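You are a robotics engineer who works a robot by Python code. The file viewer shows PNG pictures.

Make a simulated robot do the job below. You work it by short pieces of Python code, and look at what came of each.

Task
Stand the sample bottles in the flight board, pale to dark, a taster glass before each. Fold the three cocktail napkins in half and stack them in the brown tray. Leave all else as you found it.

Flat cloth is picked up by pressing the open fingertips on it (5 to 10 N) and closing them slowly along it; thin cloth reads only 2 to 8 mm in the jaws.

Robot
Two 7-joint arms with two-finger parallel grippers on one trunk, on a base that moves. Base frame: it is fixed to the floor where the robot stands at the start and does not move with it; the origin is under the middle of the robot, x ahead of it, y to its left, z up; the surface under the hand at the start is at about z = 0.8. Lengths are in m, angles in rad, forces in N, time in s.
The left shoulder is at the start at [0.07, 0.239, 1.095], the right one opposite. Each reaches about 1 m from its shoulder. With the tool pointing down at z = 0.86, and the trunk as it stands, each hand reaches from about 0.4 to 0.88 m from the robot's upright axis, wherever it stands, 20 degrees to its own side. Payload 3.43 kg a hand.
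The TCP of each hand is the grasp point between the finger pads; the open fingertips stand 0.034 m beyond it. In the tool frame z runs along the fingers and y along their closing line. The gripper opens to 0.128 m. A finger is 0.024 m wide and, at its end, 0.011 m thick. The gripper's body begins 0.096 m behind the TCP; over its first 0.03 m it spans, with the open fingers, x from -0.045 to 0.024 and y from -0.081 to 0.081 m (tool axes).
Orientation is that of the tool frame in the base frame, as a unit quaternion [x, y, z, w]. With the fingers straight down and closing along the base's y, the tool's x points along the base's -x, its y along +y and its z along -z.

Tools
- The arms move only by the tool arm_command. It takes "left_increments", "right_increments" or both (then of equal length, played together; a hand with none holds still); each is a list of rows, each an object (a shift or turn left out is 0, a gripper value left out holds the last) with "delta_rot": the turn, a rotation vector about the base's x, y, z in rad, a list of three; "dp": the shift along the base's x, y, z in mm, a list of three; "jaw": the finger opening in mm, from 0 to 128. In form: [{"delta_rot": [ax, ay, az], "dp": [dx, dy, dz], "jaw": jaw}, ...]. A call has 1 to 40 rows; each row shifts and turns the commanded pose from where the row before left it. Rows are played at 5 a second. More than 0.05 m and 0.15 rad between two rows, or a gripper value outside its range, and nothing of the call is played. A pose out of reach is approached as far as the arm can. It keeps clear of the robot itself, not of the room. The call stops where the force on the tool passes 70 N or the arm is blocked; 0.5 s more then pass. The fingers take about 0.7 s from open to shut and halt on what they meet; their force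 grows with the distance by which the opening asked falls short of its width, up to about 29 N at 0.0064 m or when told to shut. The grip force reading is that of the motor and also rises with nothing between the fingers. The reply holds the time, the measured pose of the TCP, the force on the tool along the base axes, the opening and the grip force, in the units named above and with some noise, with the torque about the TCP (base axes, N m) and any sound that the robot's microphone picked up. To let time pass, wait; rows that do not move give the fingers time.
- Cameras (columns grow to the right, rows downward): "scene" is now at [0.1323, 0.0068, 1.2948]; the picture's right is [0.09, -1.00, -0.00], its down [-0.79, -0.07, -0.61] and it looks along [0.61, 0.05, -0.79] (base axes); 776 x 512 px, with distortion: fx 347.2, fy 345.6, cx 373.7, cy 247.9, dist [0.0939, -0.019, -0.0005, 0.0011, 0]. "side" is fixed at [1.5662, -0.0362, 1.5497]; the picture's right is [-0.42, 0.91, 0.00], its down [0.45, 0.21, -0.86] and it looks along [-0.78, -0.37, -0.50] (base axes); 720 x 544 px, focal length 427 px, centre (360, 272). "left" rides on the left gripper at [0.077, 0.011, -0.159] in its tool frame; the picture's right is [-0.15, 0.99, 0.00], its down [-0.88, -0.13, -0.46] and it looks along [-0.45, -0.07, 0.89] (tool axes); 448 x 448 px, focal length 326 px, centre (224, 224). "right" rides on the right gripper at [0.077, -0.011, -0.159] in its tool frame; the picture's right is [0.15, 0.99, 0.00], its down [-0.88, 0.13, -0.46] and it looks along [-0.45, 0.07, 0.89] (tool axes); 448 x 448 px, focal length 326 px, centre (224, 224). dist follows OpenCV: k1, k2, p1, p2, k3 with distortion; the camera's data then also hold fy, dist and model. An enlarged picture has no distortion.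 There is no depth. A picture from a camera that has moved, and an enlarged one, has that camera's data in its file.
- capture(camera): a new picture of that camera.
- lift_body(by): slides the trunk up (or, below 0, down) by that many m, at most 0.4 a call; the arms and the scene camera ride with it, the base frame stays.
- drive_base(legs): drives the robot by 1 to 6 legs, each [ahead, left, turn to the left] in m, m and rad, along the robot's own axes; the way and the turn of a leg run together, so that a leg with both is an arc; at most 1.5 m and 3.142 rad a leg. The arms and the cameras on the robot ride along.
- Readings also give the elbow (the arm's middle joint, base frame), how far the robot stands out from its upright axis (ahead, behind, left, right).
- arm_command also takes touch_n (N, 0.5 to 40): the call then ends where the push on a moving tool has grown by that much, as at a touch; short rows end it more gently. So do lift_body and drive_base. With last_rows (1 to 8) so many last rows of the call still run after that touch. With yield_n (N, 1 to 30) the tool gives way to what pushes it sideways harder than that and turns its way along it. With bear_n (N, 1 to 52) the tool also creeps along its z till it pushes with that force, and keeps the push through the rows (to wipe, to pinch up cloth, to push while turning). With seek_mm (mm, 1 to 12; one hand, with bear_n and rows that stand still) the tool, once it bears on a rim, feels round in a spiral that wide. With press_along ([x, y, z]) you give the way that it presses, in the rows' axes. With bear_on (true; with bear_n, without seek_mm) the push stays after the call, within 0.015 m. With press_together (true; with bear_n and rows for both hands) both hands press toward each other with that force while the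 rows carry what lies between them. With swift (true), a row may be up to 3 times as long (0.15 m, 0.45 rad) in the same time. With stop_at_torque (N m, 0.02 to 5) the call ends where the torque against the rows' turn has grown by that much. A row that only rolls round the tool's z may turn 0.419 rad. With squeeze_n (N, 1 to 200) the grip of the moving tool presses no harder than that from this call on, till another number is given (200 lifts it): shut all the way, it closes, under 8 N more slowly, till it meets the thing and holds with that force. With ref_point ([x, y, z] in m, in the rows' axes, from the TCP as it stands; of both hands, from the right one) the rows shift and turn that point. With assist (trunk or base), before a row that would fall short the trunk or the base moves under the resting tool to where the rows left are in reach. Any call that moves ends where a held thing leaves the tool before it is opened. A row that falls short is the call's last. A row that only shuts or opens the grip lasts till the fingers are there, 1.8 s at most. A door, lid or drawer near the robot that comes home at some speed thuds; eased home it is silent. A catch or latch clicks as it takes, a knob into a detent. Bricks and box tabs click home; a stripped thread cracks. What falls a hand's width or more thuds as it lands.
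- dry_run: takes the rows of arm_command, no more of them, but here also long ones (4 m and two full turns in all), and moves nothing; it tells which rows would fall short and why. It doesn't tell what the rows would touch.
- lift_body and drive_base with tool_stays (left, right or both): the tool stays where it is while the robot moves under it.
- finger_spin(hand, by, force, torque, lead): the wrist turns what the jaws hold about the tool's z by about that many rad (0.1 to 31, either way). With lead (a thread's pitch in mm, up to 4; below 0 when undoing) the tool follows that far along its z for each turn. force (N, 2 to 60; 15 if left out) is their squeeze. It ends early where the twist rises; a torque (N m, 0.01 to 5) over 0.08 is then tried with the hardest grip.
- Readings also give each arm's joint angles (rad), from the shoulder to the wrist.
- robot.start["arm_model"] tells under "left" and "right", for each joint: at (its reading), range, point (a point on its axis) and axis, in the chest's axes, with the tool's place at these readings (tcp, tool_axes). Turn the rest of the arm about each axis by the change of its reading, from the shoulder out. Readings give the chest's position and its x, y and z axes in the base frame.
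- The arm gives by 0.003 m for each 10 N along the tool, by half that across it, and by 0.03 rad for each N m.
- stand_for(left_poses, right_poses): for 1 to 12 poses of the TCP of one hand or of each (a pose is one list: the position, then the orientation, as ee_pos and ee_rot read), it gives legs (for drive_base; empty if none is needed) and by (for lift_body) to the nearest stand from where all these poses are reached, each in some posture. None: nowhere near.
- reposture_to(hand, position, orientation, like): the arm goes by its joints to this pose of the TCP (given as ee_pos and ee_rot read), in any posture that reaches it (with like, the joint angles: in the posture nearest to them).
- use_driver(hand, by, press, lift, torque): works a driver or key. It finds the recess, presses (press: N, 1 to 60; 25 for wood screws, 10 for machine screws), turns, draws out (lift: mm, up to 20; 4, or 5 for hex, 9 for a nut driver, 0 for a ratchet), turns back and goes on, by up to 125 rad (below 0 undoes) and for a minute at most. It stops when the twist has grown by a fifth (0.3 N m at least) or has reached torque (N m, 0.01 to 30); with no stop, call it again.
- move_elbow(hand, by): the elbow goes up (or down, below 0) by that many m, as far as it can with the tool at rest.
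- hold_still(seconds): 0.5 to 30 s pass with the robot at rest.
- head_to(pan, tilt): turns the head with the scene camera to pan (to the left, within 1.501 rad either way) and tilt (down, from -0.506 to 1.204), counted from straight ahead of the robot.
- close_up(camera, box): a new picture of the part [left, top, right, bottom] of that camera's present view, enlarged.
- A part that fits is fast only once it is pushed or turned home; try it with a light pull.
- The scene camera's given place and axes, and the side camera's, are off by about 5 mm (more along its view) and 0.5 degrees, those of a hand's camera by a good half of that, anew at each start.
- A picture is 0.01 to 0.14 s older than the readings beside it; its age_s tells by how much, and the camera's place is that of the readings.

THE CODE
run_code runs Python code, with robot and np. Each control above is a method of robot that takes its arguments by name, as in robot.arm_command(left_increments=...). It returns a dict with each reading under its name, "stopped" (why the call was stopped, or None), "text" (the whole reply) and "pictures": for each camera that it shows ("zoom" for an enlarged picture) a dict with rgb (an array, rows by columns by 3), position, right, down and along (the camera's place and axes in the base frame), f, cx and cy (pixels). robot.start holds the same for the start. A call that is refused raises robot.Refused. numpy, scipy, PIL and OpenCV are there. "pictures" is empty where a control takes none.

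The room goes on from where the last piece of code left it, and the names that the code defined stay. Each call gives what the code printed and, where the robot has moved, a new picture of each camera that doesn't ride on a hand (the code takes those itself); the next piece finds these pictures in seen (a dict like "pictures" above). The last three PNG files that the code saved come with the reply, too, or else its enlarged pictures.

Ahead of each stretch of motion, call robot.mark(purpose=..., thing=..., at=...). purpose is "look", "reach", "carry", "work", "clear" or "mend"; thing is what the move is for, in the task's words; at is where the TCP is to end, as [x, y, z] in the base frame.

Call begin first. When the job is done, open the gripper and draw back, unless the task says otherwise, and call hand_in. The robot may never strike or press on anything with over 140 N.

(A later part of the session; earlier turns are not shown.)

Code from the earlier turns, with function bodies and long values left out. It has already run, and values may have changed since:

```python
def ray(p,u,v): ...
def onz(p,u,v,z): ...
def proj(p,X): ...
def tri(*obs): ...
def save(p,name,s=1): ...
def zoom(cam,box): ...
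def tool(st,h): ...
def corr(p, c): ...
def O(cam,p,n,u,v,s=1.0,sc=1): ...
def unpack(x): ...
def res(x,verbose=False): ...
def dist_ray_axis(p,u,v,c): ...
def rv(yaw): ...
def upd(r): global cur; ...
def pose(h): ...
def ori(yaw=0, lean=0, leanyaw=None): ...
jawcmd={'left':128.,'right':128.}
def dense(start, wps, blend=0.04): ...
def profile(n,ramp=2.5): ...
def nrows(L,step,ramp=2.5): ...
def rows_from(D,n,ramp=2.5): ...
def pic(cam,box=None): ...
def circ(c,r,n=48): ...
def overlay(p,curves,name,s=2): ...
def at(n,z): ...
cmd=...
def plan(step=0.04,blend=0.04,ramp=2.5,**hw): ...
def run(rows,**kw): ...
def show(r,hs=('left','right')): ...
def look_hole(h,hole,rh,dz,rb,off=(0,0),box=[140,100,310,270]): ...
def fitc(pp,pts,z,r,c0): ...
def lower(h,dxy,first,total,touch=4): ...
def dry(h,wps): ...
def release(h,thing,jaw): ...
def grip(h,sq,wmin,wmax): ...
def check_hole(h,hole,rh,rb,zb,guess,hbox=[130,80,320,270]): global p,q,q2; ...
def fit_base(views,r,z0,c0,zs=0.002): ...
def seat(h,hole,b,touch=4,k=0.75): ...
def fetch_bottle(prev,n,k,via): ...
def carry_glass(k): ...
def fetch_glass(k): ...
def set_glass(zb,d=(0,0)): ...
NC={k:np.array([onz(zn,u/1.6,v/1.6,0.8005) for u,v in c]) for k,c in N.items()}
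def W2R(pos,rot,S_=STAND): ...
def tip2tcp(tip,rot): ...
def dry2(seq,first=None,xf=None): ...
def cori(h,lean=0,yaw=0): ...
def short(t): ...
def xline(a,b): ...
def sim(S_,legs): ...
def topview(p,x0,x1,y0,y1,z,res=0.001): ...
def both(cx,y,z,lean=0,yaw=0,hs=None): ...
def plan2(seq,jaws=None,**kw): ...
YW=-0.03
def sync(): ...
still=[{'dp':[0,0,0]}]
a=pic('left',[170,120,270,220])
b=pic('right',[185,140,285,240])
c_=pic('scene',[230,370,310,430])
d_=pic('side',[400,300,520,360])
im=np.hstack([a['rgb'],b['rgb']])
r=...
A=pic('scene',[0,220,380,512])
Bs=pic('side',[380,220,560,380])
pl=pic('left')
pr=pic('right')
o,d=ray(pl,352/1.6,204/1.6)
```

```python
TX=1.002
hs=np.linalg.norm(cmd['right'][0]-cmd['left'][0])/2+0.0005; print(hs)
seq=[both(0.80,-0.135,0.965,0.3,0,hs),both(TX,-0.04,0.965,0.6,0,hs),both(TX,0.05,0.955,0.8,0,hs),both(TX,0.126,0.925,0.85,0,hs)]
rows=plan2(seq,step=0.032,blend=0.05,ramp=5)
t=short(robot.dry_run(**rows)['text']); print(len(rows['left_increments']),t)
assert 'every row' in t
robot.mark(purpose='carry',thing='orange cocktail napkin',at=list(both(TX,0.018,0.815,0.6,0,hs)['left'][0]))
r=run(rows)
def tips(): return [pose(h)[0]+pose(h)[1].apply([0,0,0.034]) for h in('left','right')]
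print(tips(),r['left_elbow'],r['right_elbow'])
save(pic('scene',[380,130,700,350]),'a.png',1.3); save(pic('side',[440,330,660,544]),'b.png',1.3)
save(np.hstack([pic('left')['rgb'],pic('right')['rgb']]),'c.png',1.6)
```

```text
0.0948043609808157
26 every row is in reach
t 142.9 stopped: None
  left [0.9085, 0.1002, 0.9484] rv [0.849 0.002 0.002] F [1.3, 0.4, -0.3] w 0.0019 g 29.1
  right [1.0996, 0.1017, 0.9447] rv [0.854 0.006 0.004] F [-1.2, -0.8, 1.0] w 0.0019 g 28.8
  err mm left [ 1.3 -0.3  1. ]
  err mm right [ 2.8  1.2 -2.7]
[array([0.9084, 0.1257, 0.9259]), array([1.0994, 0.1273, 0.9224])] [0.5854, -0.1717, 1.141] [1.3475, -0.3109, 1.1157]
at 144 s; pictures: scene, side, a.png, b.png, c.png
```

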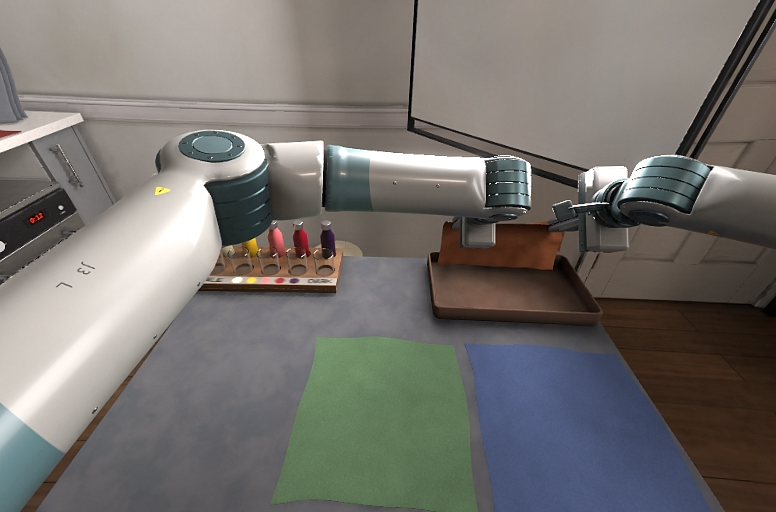

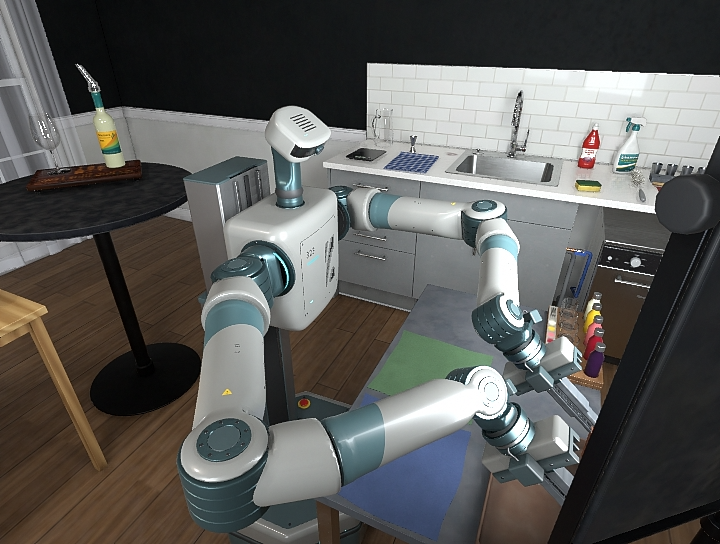

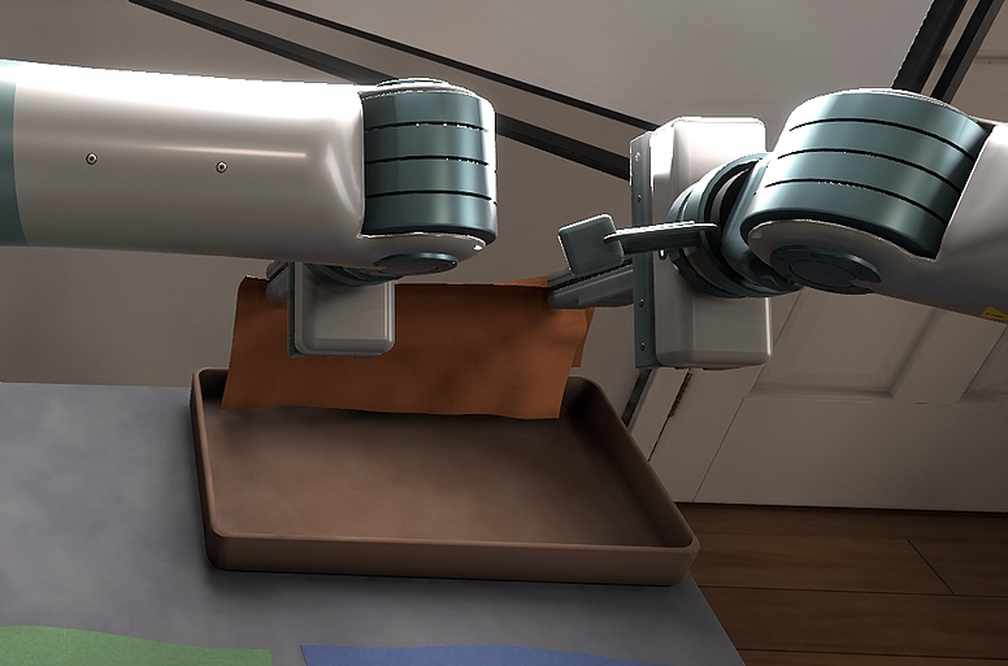

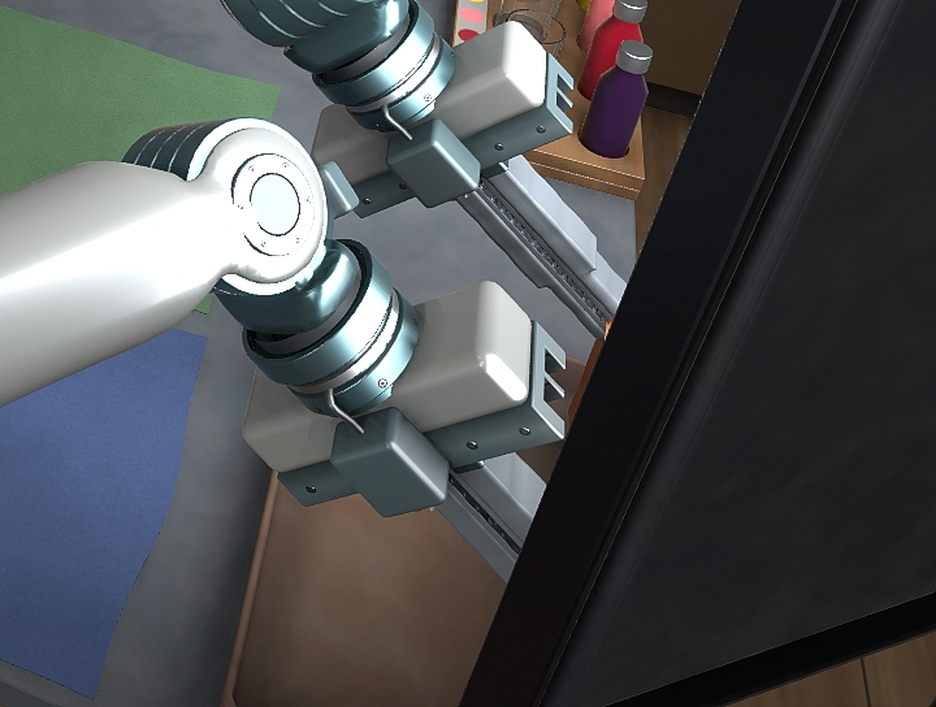

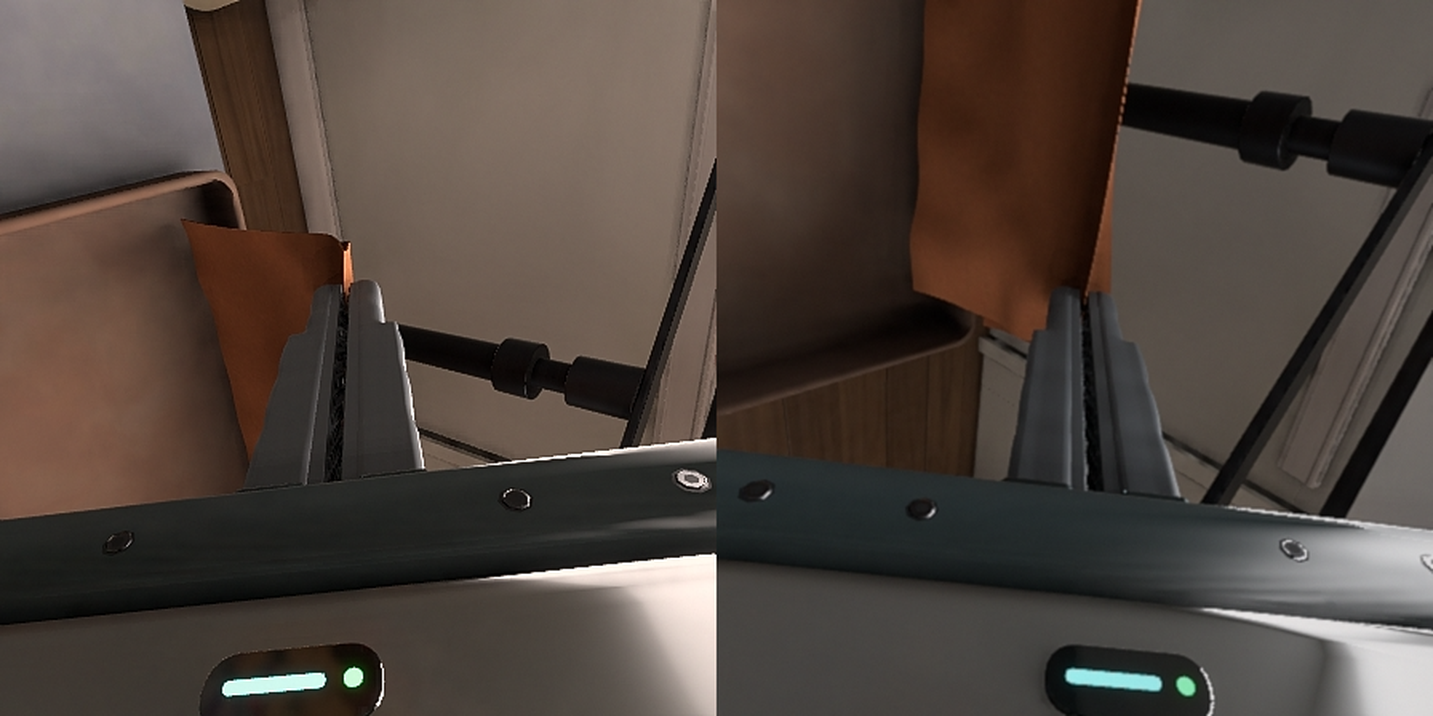

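```python
A=pic('scene',[380,130,700,350]); pl=pic('left'); pr=pic('right')
print('near left',tri((A,222/1.3,408/1.3),(pl,182/1.6,220/1.6)))
print('near right',tri((A,559/1.3,418/1.3),(pr,(914-717)/1.6,291/1.6)))
print('far right',tri((A,581/1.3,366/1.3),(pr,(1030-717)/1.6,340/1.6)))
print('tray rim',[onz(A,u/1.3,v/1.3,0.833) for u,v in((199,375),(590,380),(693,545),(213,535))])
print('floor edge far',[onz(A,u/1.3,v/1.3,0.804) for u,v in((212,402),(565,418))])
save(pic('scene',[500,200,620,290]),'a.png',1.3); save(pic('right',[100,120,260,280]),'b.png',1.8); save(pic('left',[90,90,250,250]),'c.png',1.8)
```

```text
near left (array([0.8775, 0.1291, 0.8128]), [0.0005, 0.0005])
near right (array([1.1197, 0.1182, 0.8201]), [0.0005, 0.0005])
far right (array([1.2346, 0.3126, 0.7285]), [0.0025, 0.0025])
tray rim [array([0.8591, 0.1428, 0.833 ]), array([1.1486, 0.1485, 0.833 ]), array([ 1.1482, -0.0201,  0.833 ]), array([ 0.8548, -0.0245,  0.833 ])]
floor edge far [array([0.8719, 0.1474, 0.804 ]), array([1.1352, 0.1388, 0.804 ])]
at 144 s; pictures: a.png, b.png, c.png
```

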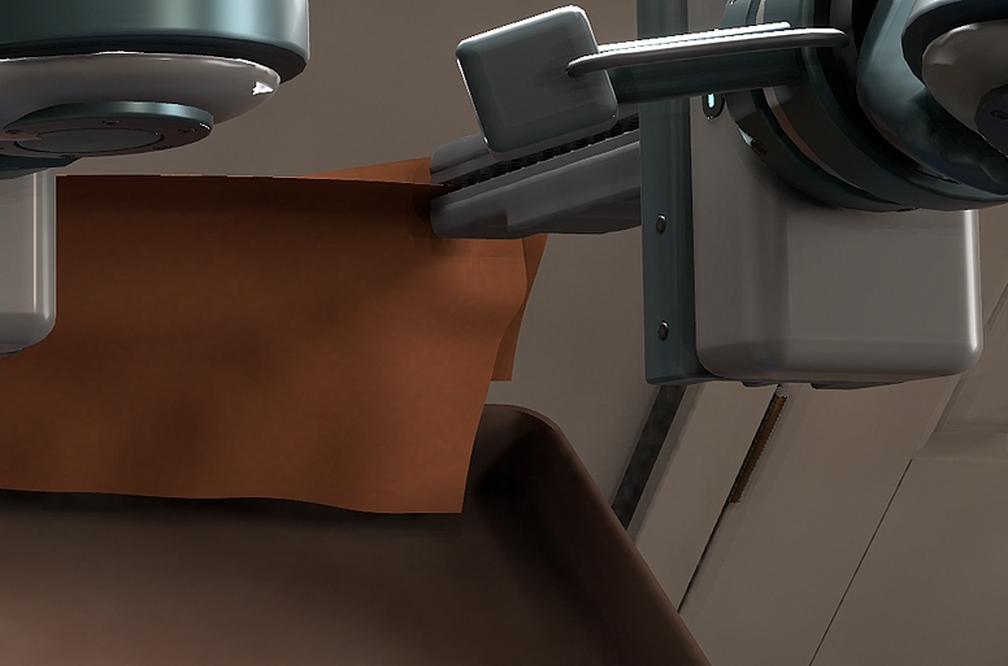

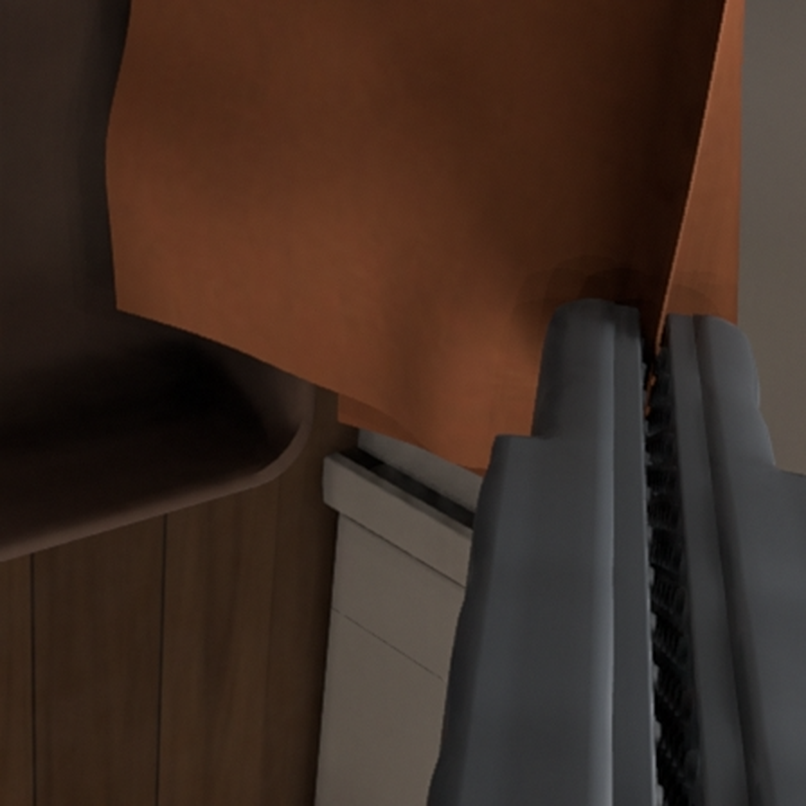

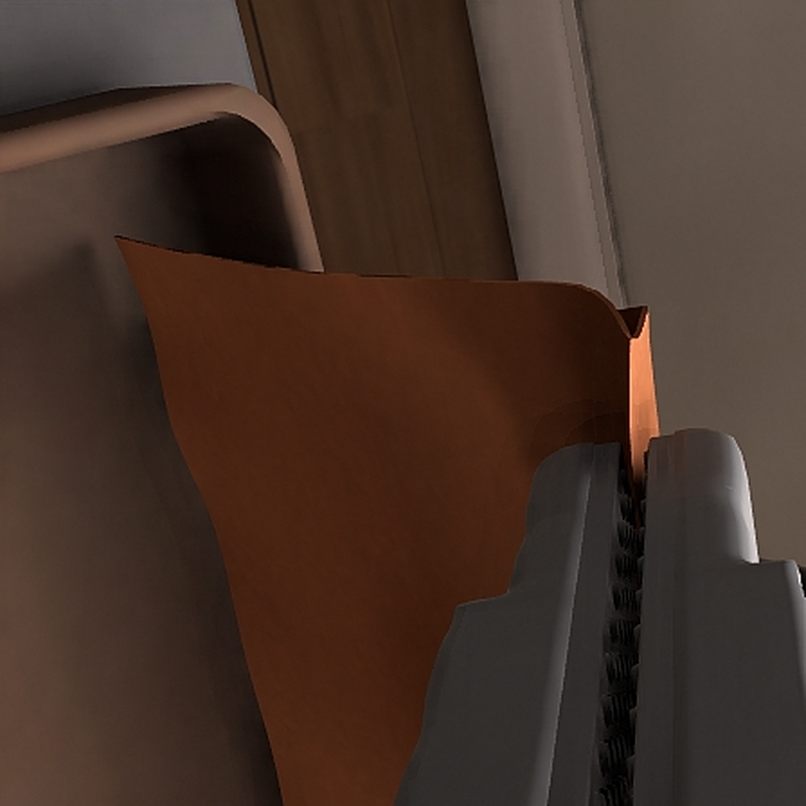

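```python
def lay(hs,dz=0.0,tx=TX,yend=0.018):
    pts=[(0.112,0.914,0.83),(0.085,0.902,0.78),(0.055,0.878,0.72),(0.03,0.845,0.65),(yend,0.816,0.6)]
    rows=plan2([both(tx,y,z+dz,l,0,hs) for y,z,l in pts],step=0.012,blend=0.02,ramp=3)
    t=short(robot.dry_run(**rows)['text']); print(len(rows['left_increments']),t); assert 'every row' in t
    return run(rows)
r=lay(hs); print(tips())
save(pic('scene',[400,200,640,360]),'a.png',1.3); save(pic('side',[440,380,640,544]),'b.png',1.3)
save(np.hstack([pic('left')['rgb'],pic('right')['rgb']]),'c.png',1.6)
```

```text
15 every row is in reach
t 147.1 stopped: None
  left [0.9097, -0.0027, 0.8449] rv [ 0.605  0.006 -0.002] F [1.0, -0.3, 5.2] w 0.0019 g 29.5
  right [1.0999, -0.0003, 0.8436] rv [ 0.606  0.004 -0.002] F [-1.6, -1.0, 4.3] w 0.0019 g 29.0
  err mm left [ 2.5 -1.5  0.8]
  err mm right [ 3.1  0.9 -0.5]
[array([0.9095, 0.0166, 0.8169]), array([1.0998, 0.0191, 0.8156])]
at 147 s; pictures: scene, side, a.png, b.png, c.png
```

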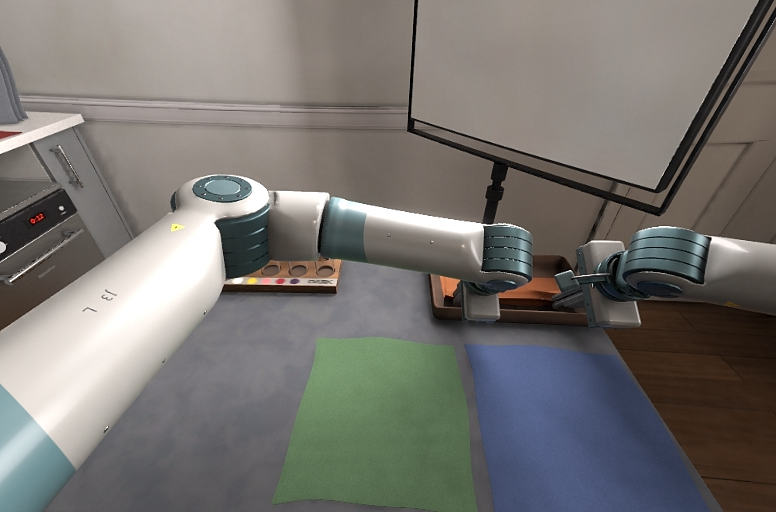

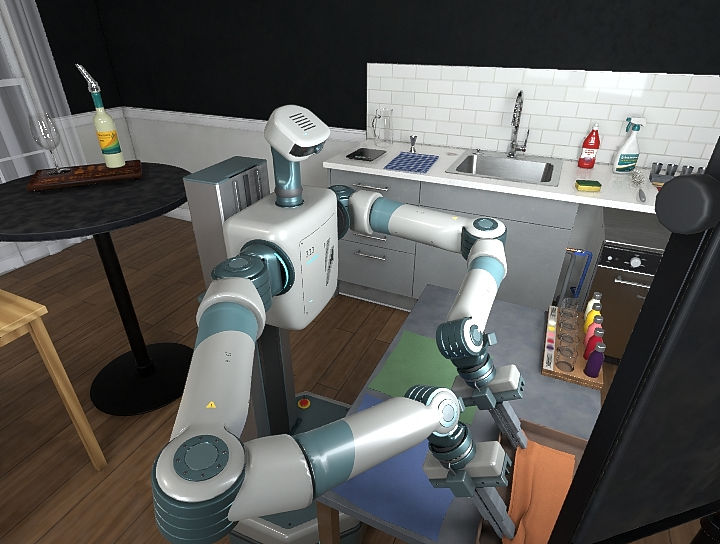

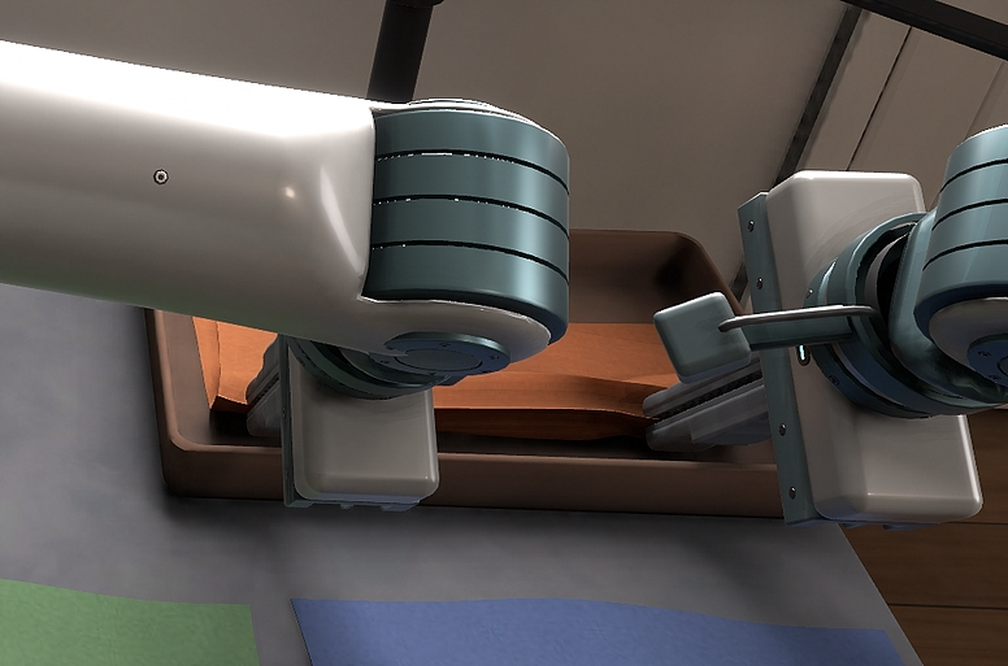

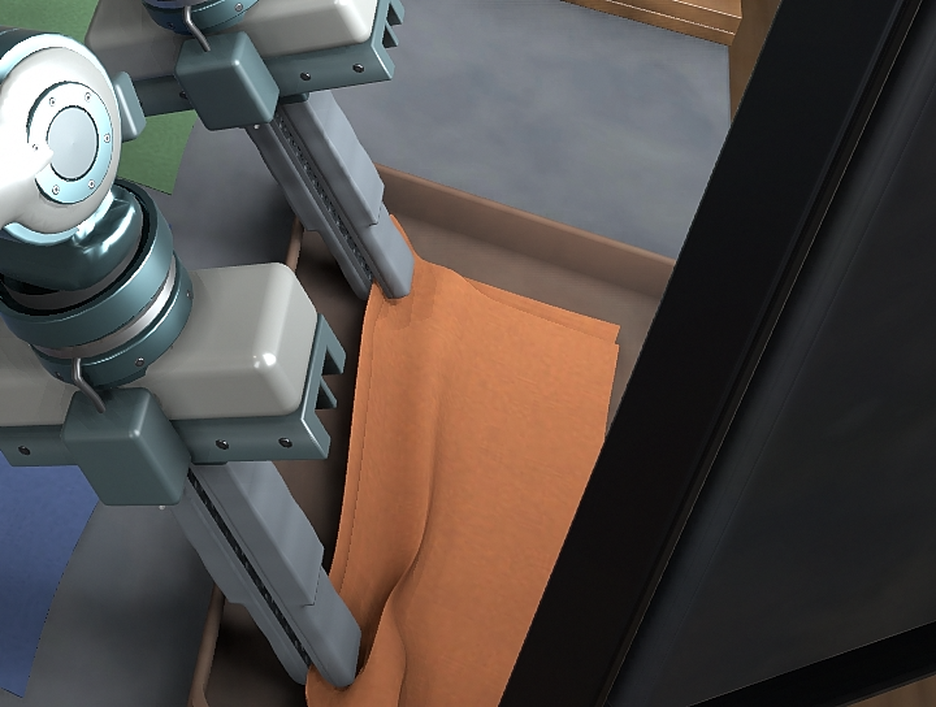

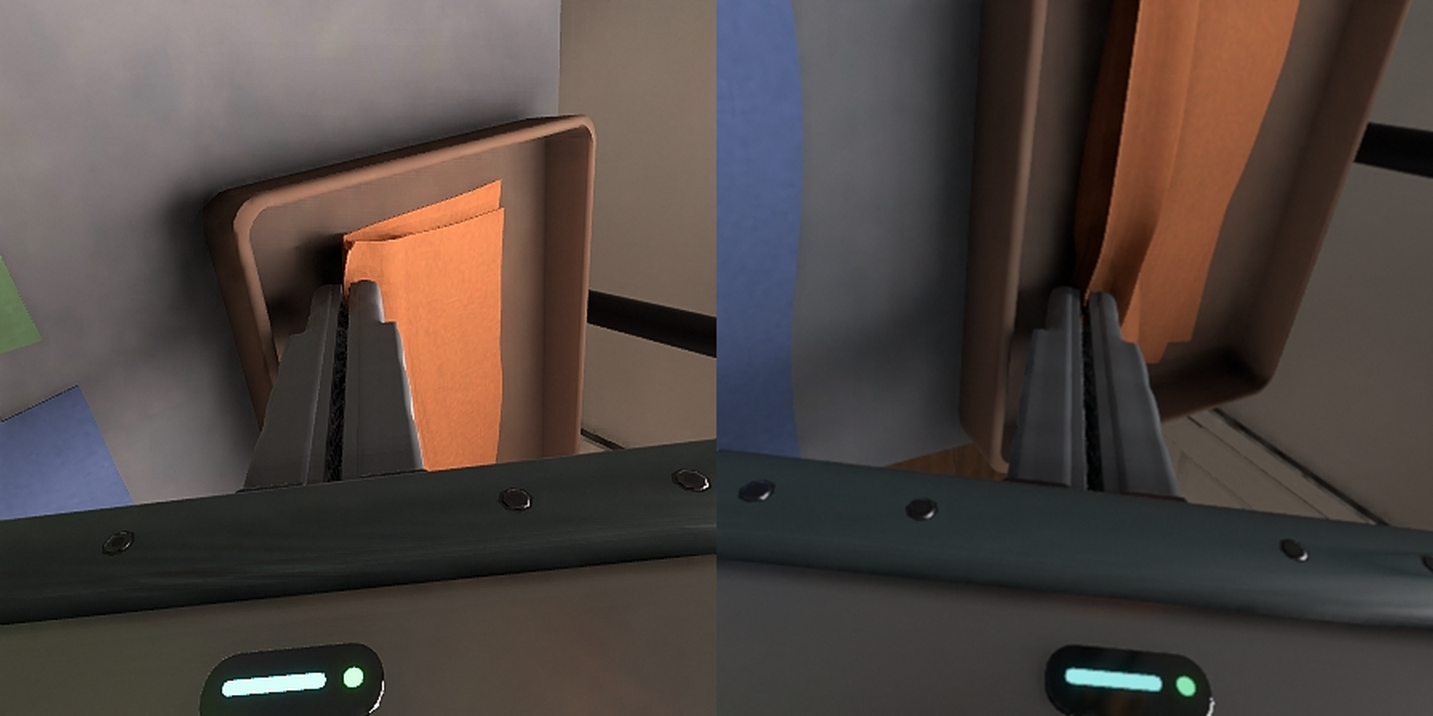

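```python
def let_go(name,lean=0.6,up=2.0):
    robot.mark(purpose='clear',thing=name+' cocktail napkin',at=list(cmd['left'][0]+[0,-0.04,0.08]))
    n=np.array([0,np.cos(lean),np.sin(lean)]); a=np.array([0,-np.sin(lean),np.cos(lean)])
    rows=[{'dp':list(n*3.5+[0,0,up]),'jaw':9},{'dp':list(n*3.5),'jaw':16},{'dp':list(a*3)},{'dp':list(a*7)},{'dp':list(a*11)},{'dp':list(a*15)}]
    rows=[{k:([float(x) for x in v] if k=='dp' else v) for k,v in r_.items()} for r_ in rows]
    return rows
def join(a,b): return {k:a[k]+b[k] for k in a}
def with_lead(lead,seq,jaws,**kw):
    # plan seq from where the lead rows end
    keep={h:[cmd[h][0].copy(),cmd[h][1]] for h in cmd}; kj=dict(jawcmd)
    for h in cmd:
        for row in lead:
            cmd[h][0]=cmd[h][0]+np.array(row.get('dp',[0,0,0]))/1000
            if 'jaw' in row: jawcmd[h]=row['jaw']
    rows=plan2(seq,jaws,**kw)
    cmd.update(keep); jawcmd.update(kj)
    return {k:lead+v for k,v in rows.items()}
gx,gy=0.7625,-0.2085
lead=let_go('orange')
rows=with_lead(lead,[both(TX,-0.04,0.90,0.5,0),both(0.86,-0.16,0.92,0.15,YW),both(gx,gy,0.88,0,YW),both(gx,gy,0.809,0,YW)],[22,44,44,44],step=0.034,blend=0.04,ramp=2.5)
print(len(rows['left_increments']),short(robot.dry_run(**rows)['text']))
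rows=with_lead(lead,[both(TX,-0.04,0.90,0.5,0),both(0.92,-0.13,0.92,0.25,YW)],[22,36],step=0.03,blend=0.04,ramp=1.5)
r=run(rows)
save(pic('scene',[400,200,640,360]),'a.png',1.3); save(pic('side',[440,380,640,544]),'b.png',1.3)
save(np.hstack([pic('left')['rgb'],pic('right')['rgb']]),'c.png',1.6)
```

```text
20 every row is in reach
t 151.5 stopped: None
  left [0.8242, -0.1338, 0.9528] rv [ 0.255 -0.002 -0.03 ] F [-0.1, -0.1, 0.1] w 0.0359 g 0.1
  right [1.0135, -0.1408, 0.9518] rv [ 0.253 -0.004 -0.028] F [-1.5, -0.3, 0.1] w 0.036 g 0.0
  err mm left [-0.6  1.8 -0.1]
  err mm right [-1.2  0.5 -1.1]
at 152 s; pictures: scene, side, a.png, b.png, c.png
```

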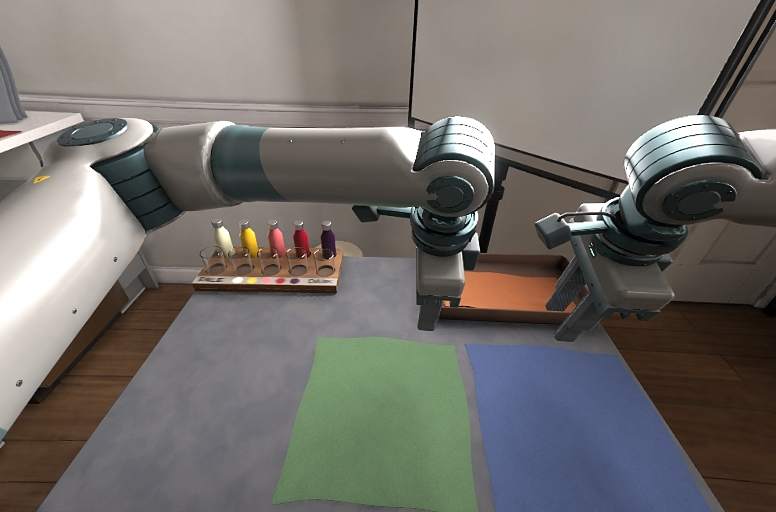

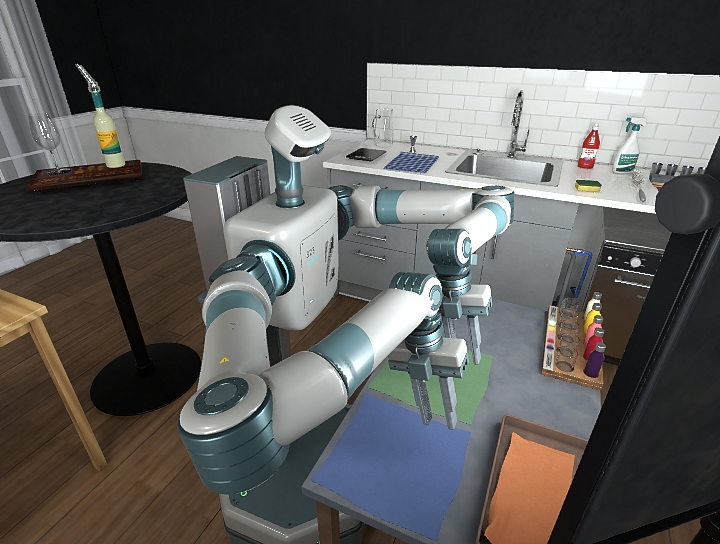

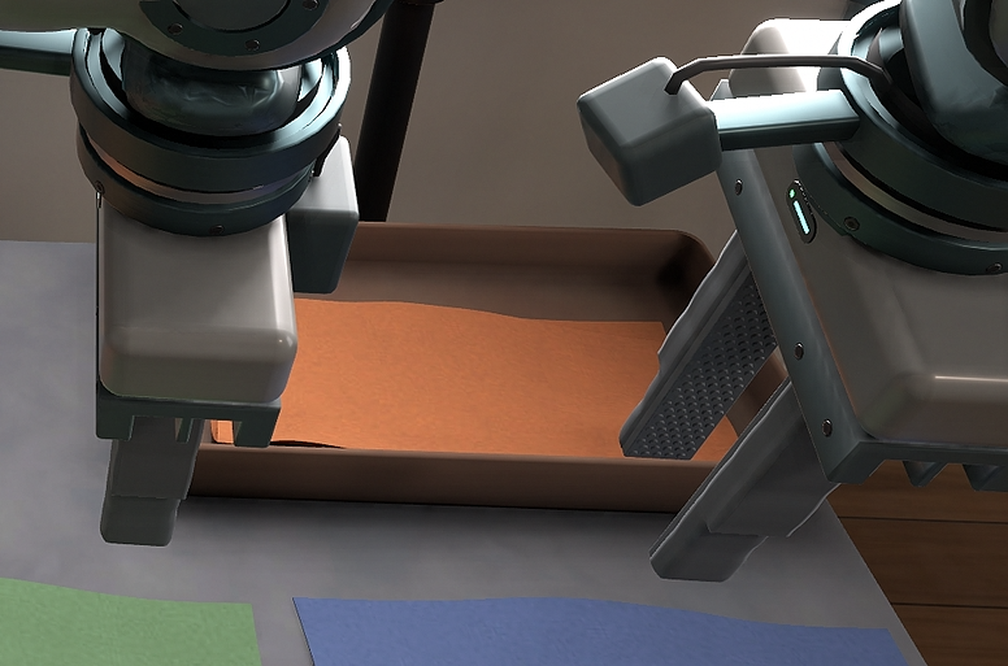

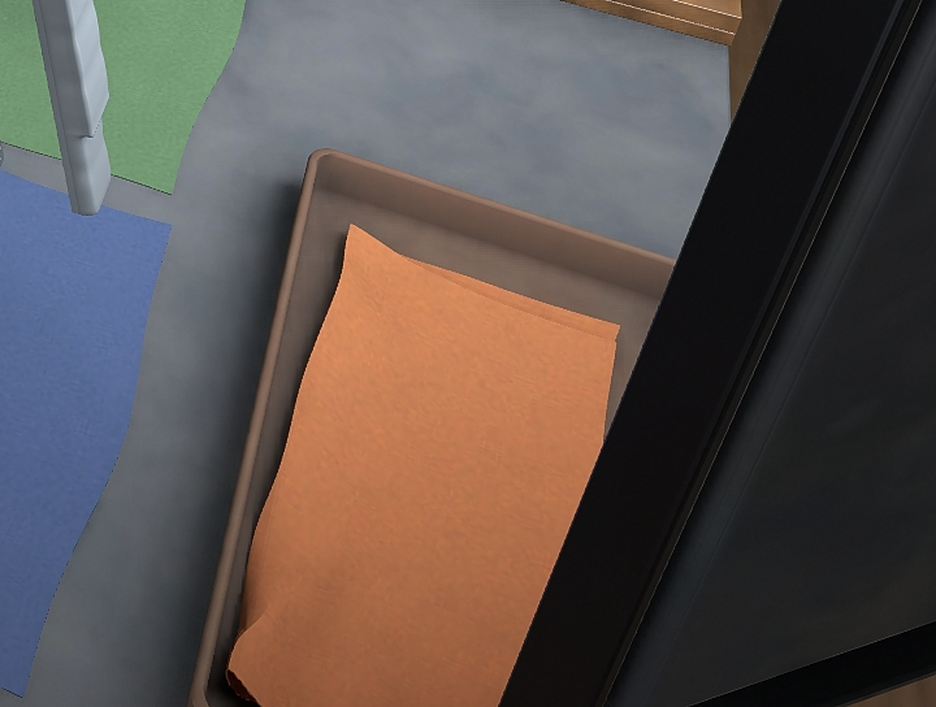

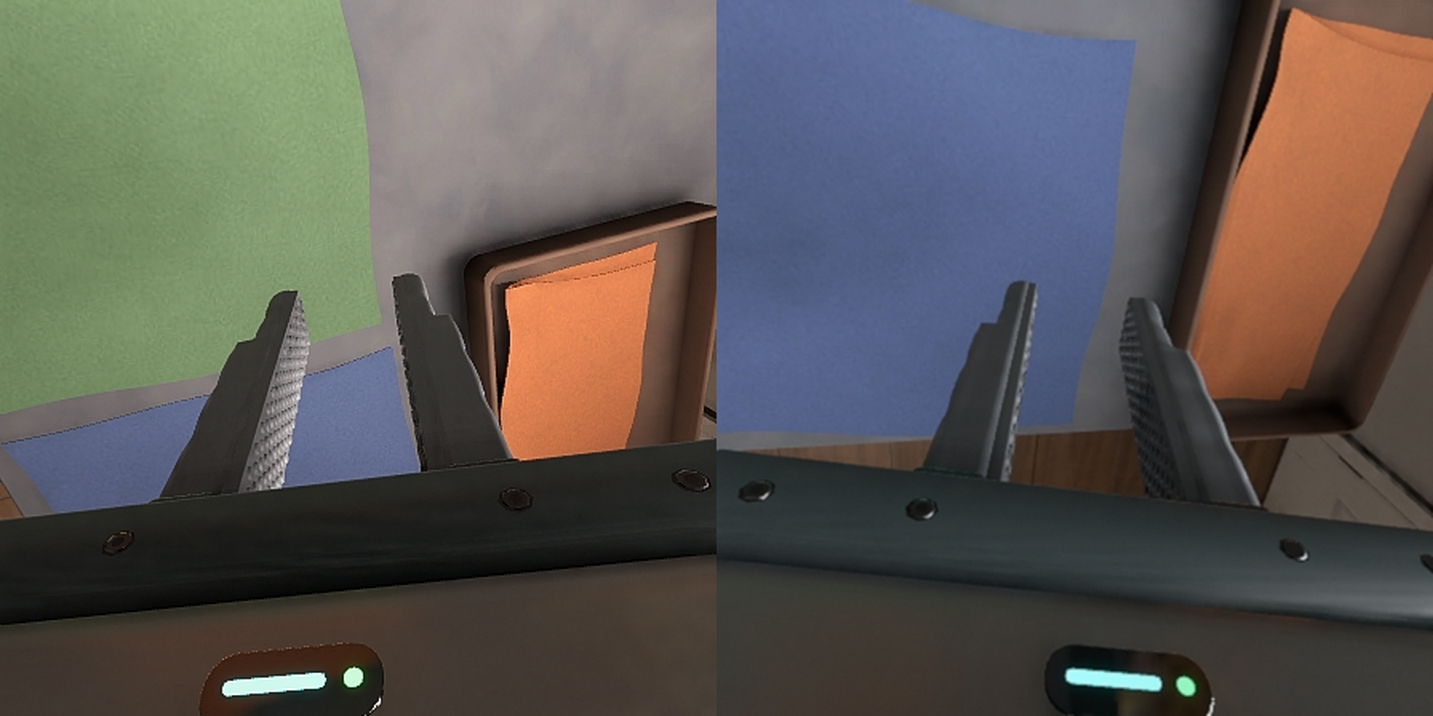

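```python
a=pic('right',[280,170,420,310]); b=pic('side',[470,470,570,544]); c_=pic('right',[328,0,448,120])
save(a,'a.png',2); save(b,'b.png',1.4)
tv1,xs1,ys1=topview(pic('right',[268,0,448,290]),0.84,1.17,-0.05,0.17,0.81,0.0005)
tv2,_,_=topview(pic('side',[440,380,640,544]),0.84,1.17,-0.05,0.17,0.81,0.0005)
save(np.vstack([tv1,tv2]),'c.png',1.3)
```

```text
at 152 s; pictures: a.png, b.png, c.png
```

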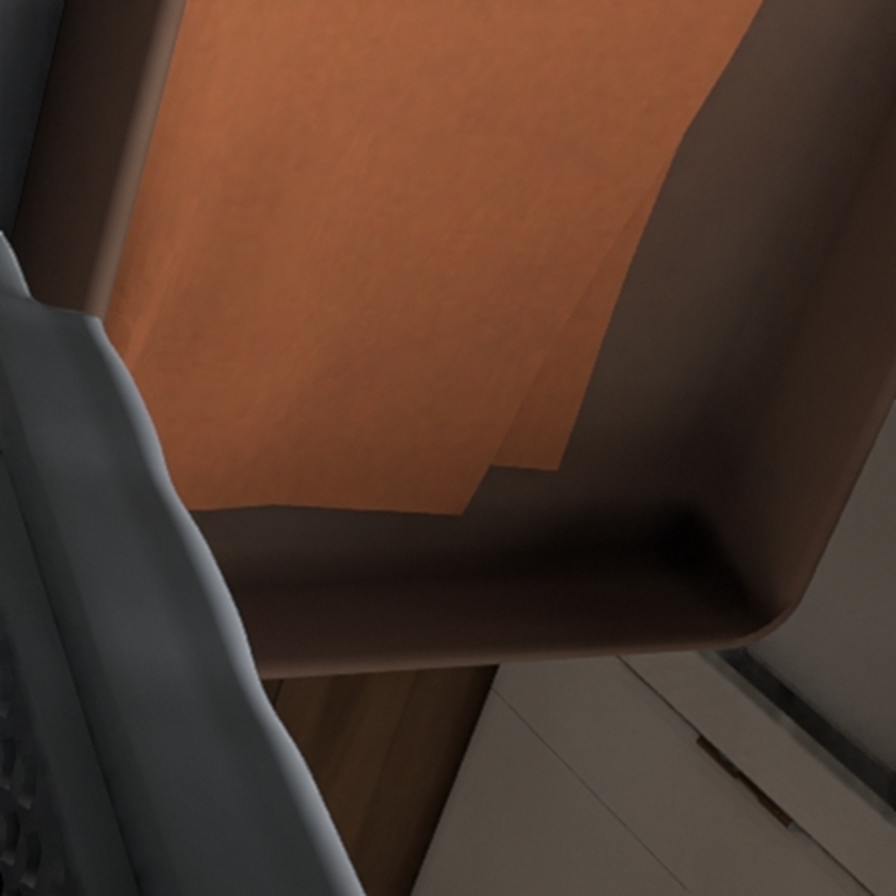

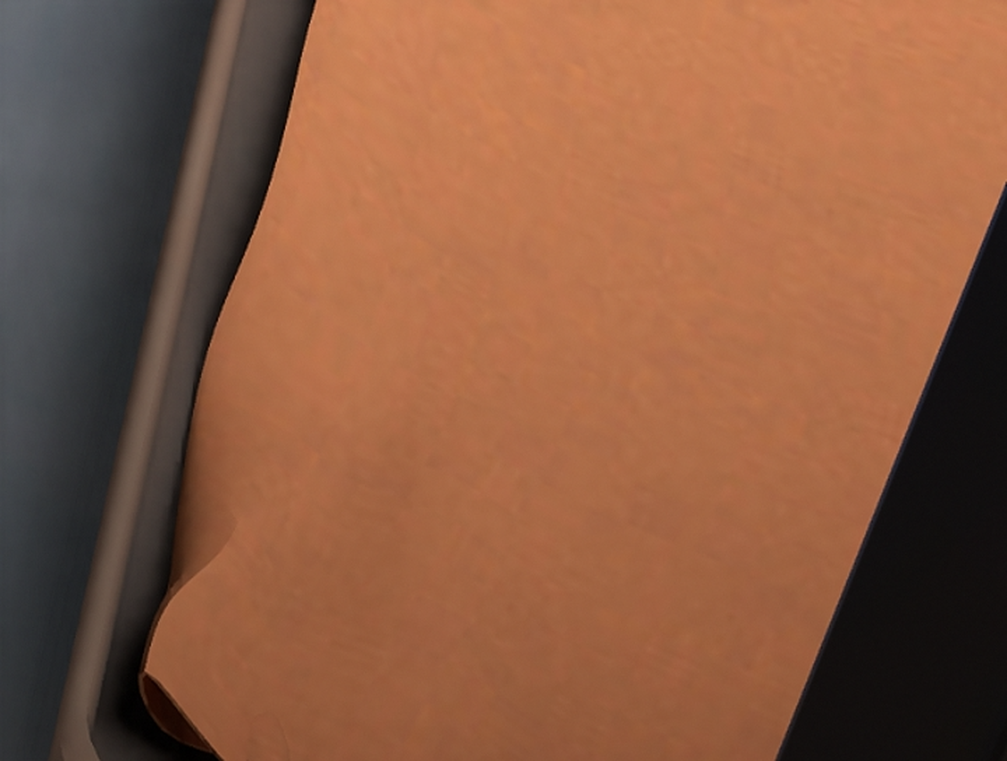

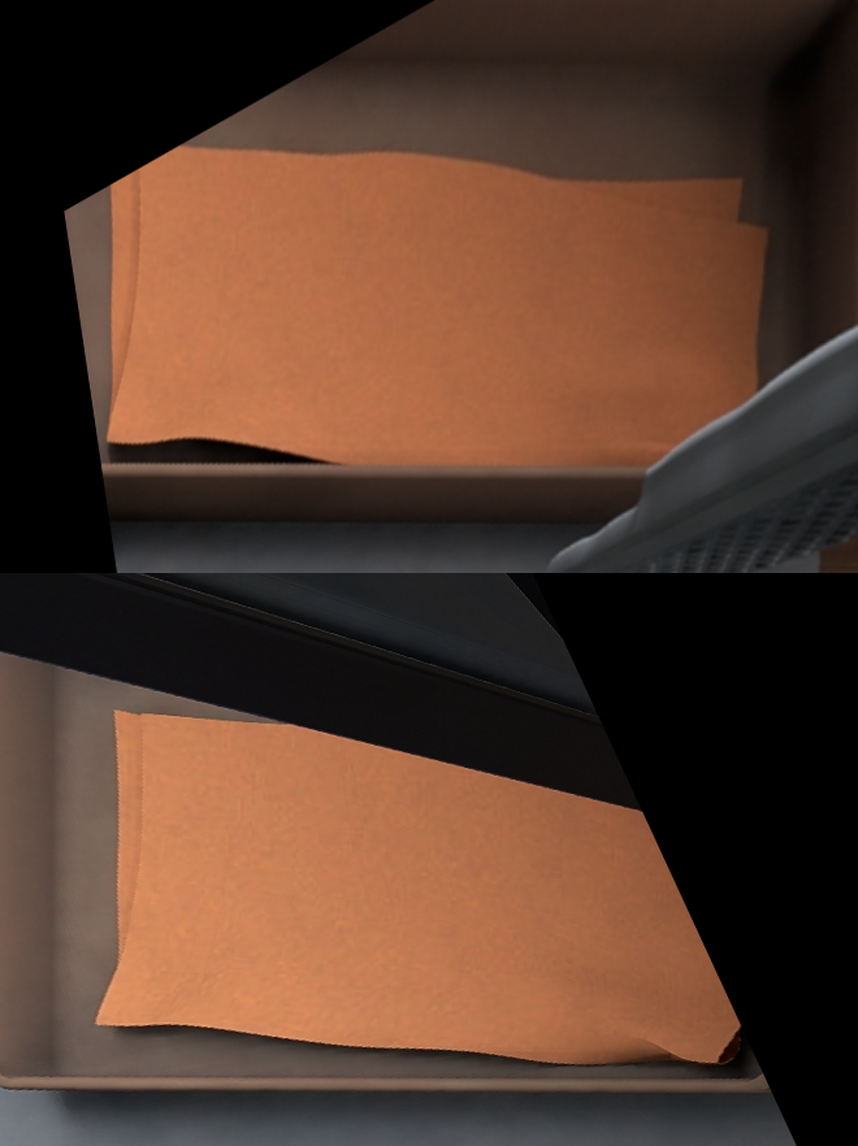

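```python
Bs=pic('side',[440,380,640,544]); pl=pic('left'); pr=pic('right'); A=pic('scene',[400,200,640,360])
print('bottom left corner',tri((Bs,619/1.3,325/1.3),(pl,656/1.6,242/1.6)))
print('top left corner',tri((Bs,616/1.3,341/1.3),(pl,654/1.6,260/1.6)))
print('fold left',tri((Bs,351/1.3,224/1.3),(pr,(1293-717)/1.6,9/1.6),(pl,508/1.6,287/1.6)))
print('bottom right',tri((a,558/2,470/2),(A,661/1.3,322/1.3)),onz(a,558/2,470/2,0.808),'top right',onz(a,461/2,515/2,0.81))
o35=cori('right',0.35)
w=[(tip2tcp([1.10,0.02,0.89],o35),o35,5),(tip2tcp([1.104,0.04,0.826],o35),o35,5)]
print(short(dry('right',w+[(tip2tcp([1.10,0.06,0.812],o35),o35)])))
```

```text
bottom left corner (array([0.8803, 0.1177, 0.8062]), [0.0001, 0.0001])
top left corner (array([0.8924, 0.1158, 0.8084]), [0.0005, 0.0005])
fold left (array([ 0.8812, -0.0029,  0.8146]), [0.0008, 0.0009, 0.001])
bottom right (array([1.1245, 0.1021, 0.8093]), [0.0009, 0.0009]) [1.1265 0.1035 0.808 ] top right [1.135 0.082 0.81 ]
every row is in reach
at 152 s; pictures: scene, side, 290_zoom.png, 293_zoom.png
```

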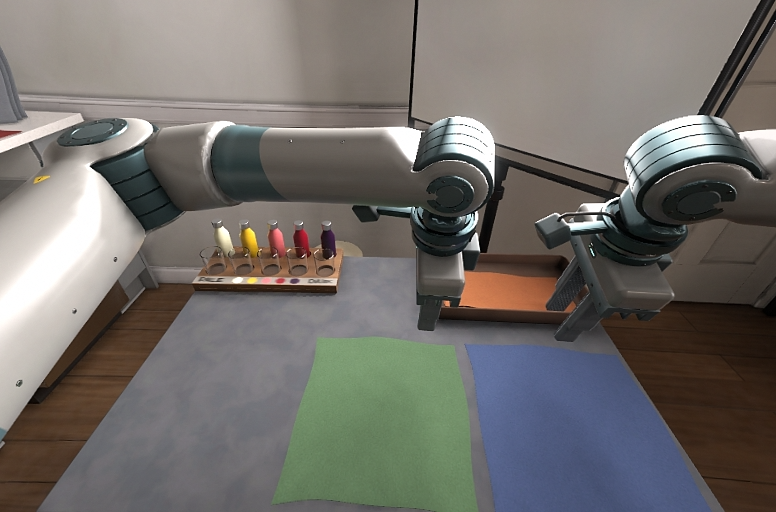

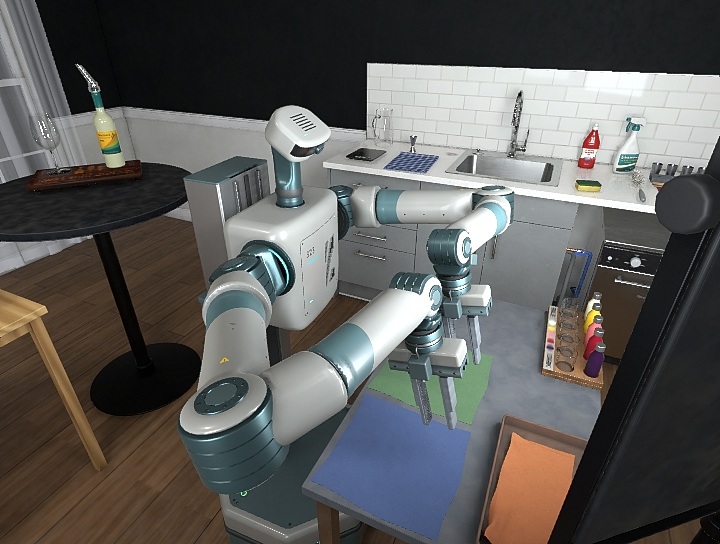

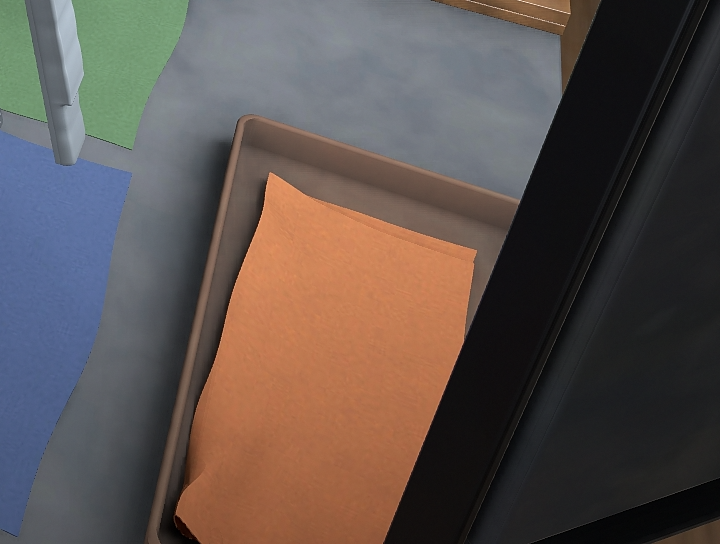

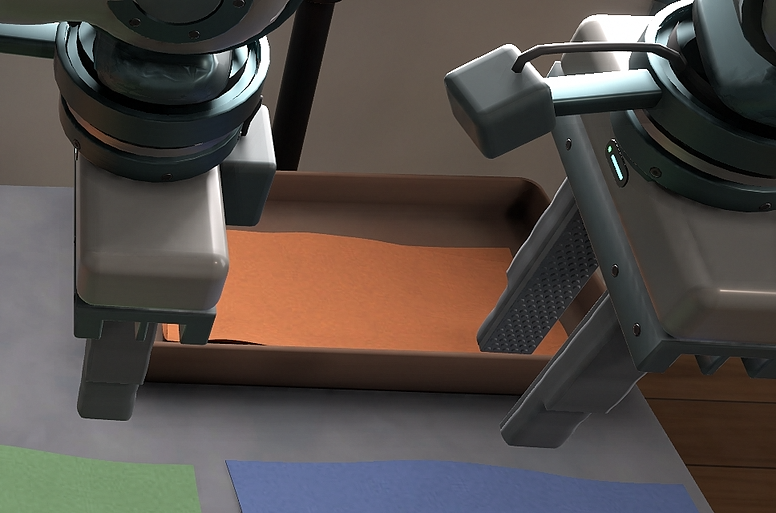

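```python
robot.mark(purpose='mend',thing='orange cocktail napkin',at=list(tip2tcp([1.10,0.066,0.814],o35)))
r=run(plan(right=[(tip2tcp([1.098,0.02,0.885],o35),o35,4),(tip2tcp([1.106,0.046,0.822],o35),o35,4)],step=0.034,blend=0.04,ramp=3.5))
rows=still*5+[{'dp':[-0.9,3.2,0]}]*6
r=upd(robot.arm_command(right_increments=rows,bear_n=2)); show(r,['right']); cmd['right']=list(pose('right')); print(tips())
save(pic('side',[440,380,640,544]),'b.png',1.3); save(pic('right'),'c.png',2)
```

```text
t 154.0 stopped: None
  right [1.1053, 0.0353, 0.8524] rv [0.352 0.006 0.   ] F [0.2, -0.4, -0.6] w 0.0044 g 0.1
  err mm right [-0.7  1.  -1.5]
t 156.7 stopped: None
  right [1.0977, 0.0566, 0.8452] rv [0.352 0.006 0.   ] F [0.4, -0.6, -0.1] w 0.0044 g 0.1
[array([ 0.8244, -0.125 ,  0.9199]), array([1.0975, 0.0683, 0.8133])]
at 157 s; pictures: scene, side, b.png, c.png
```

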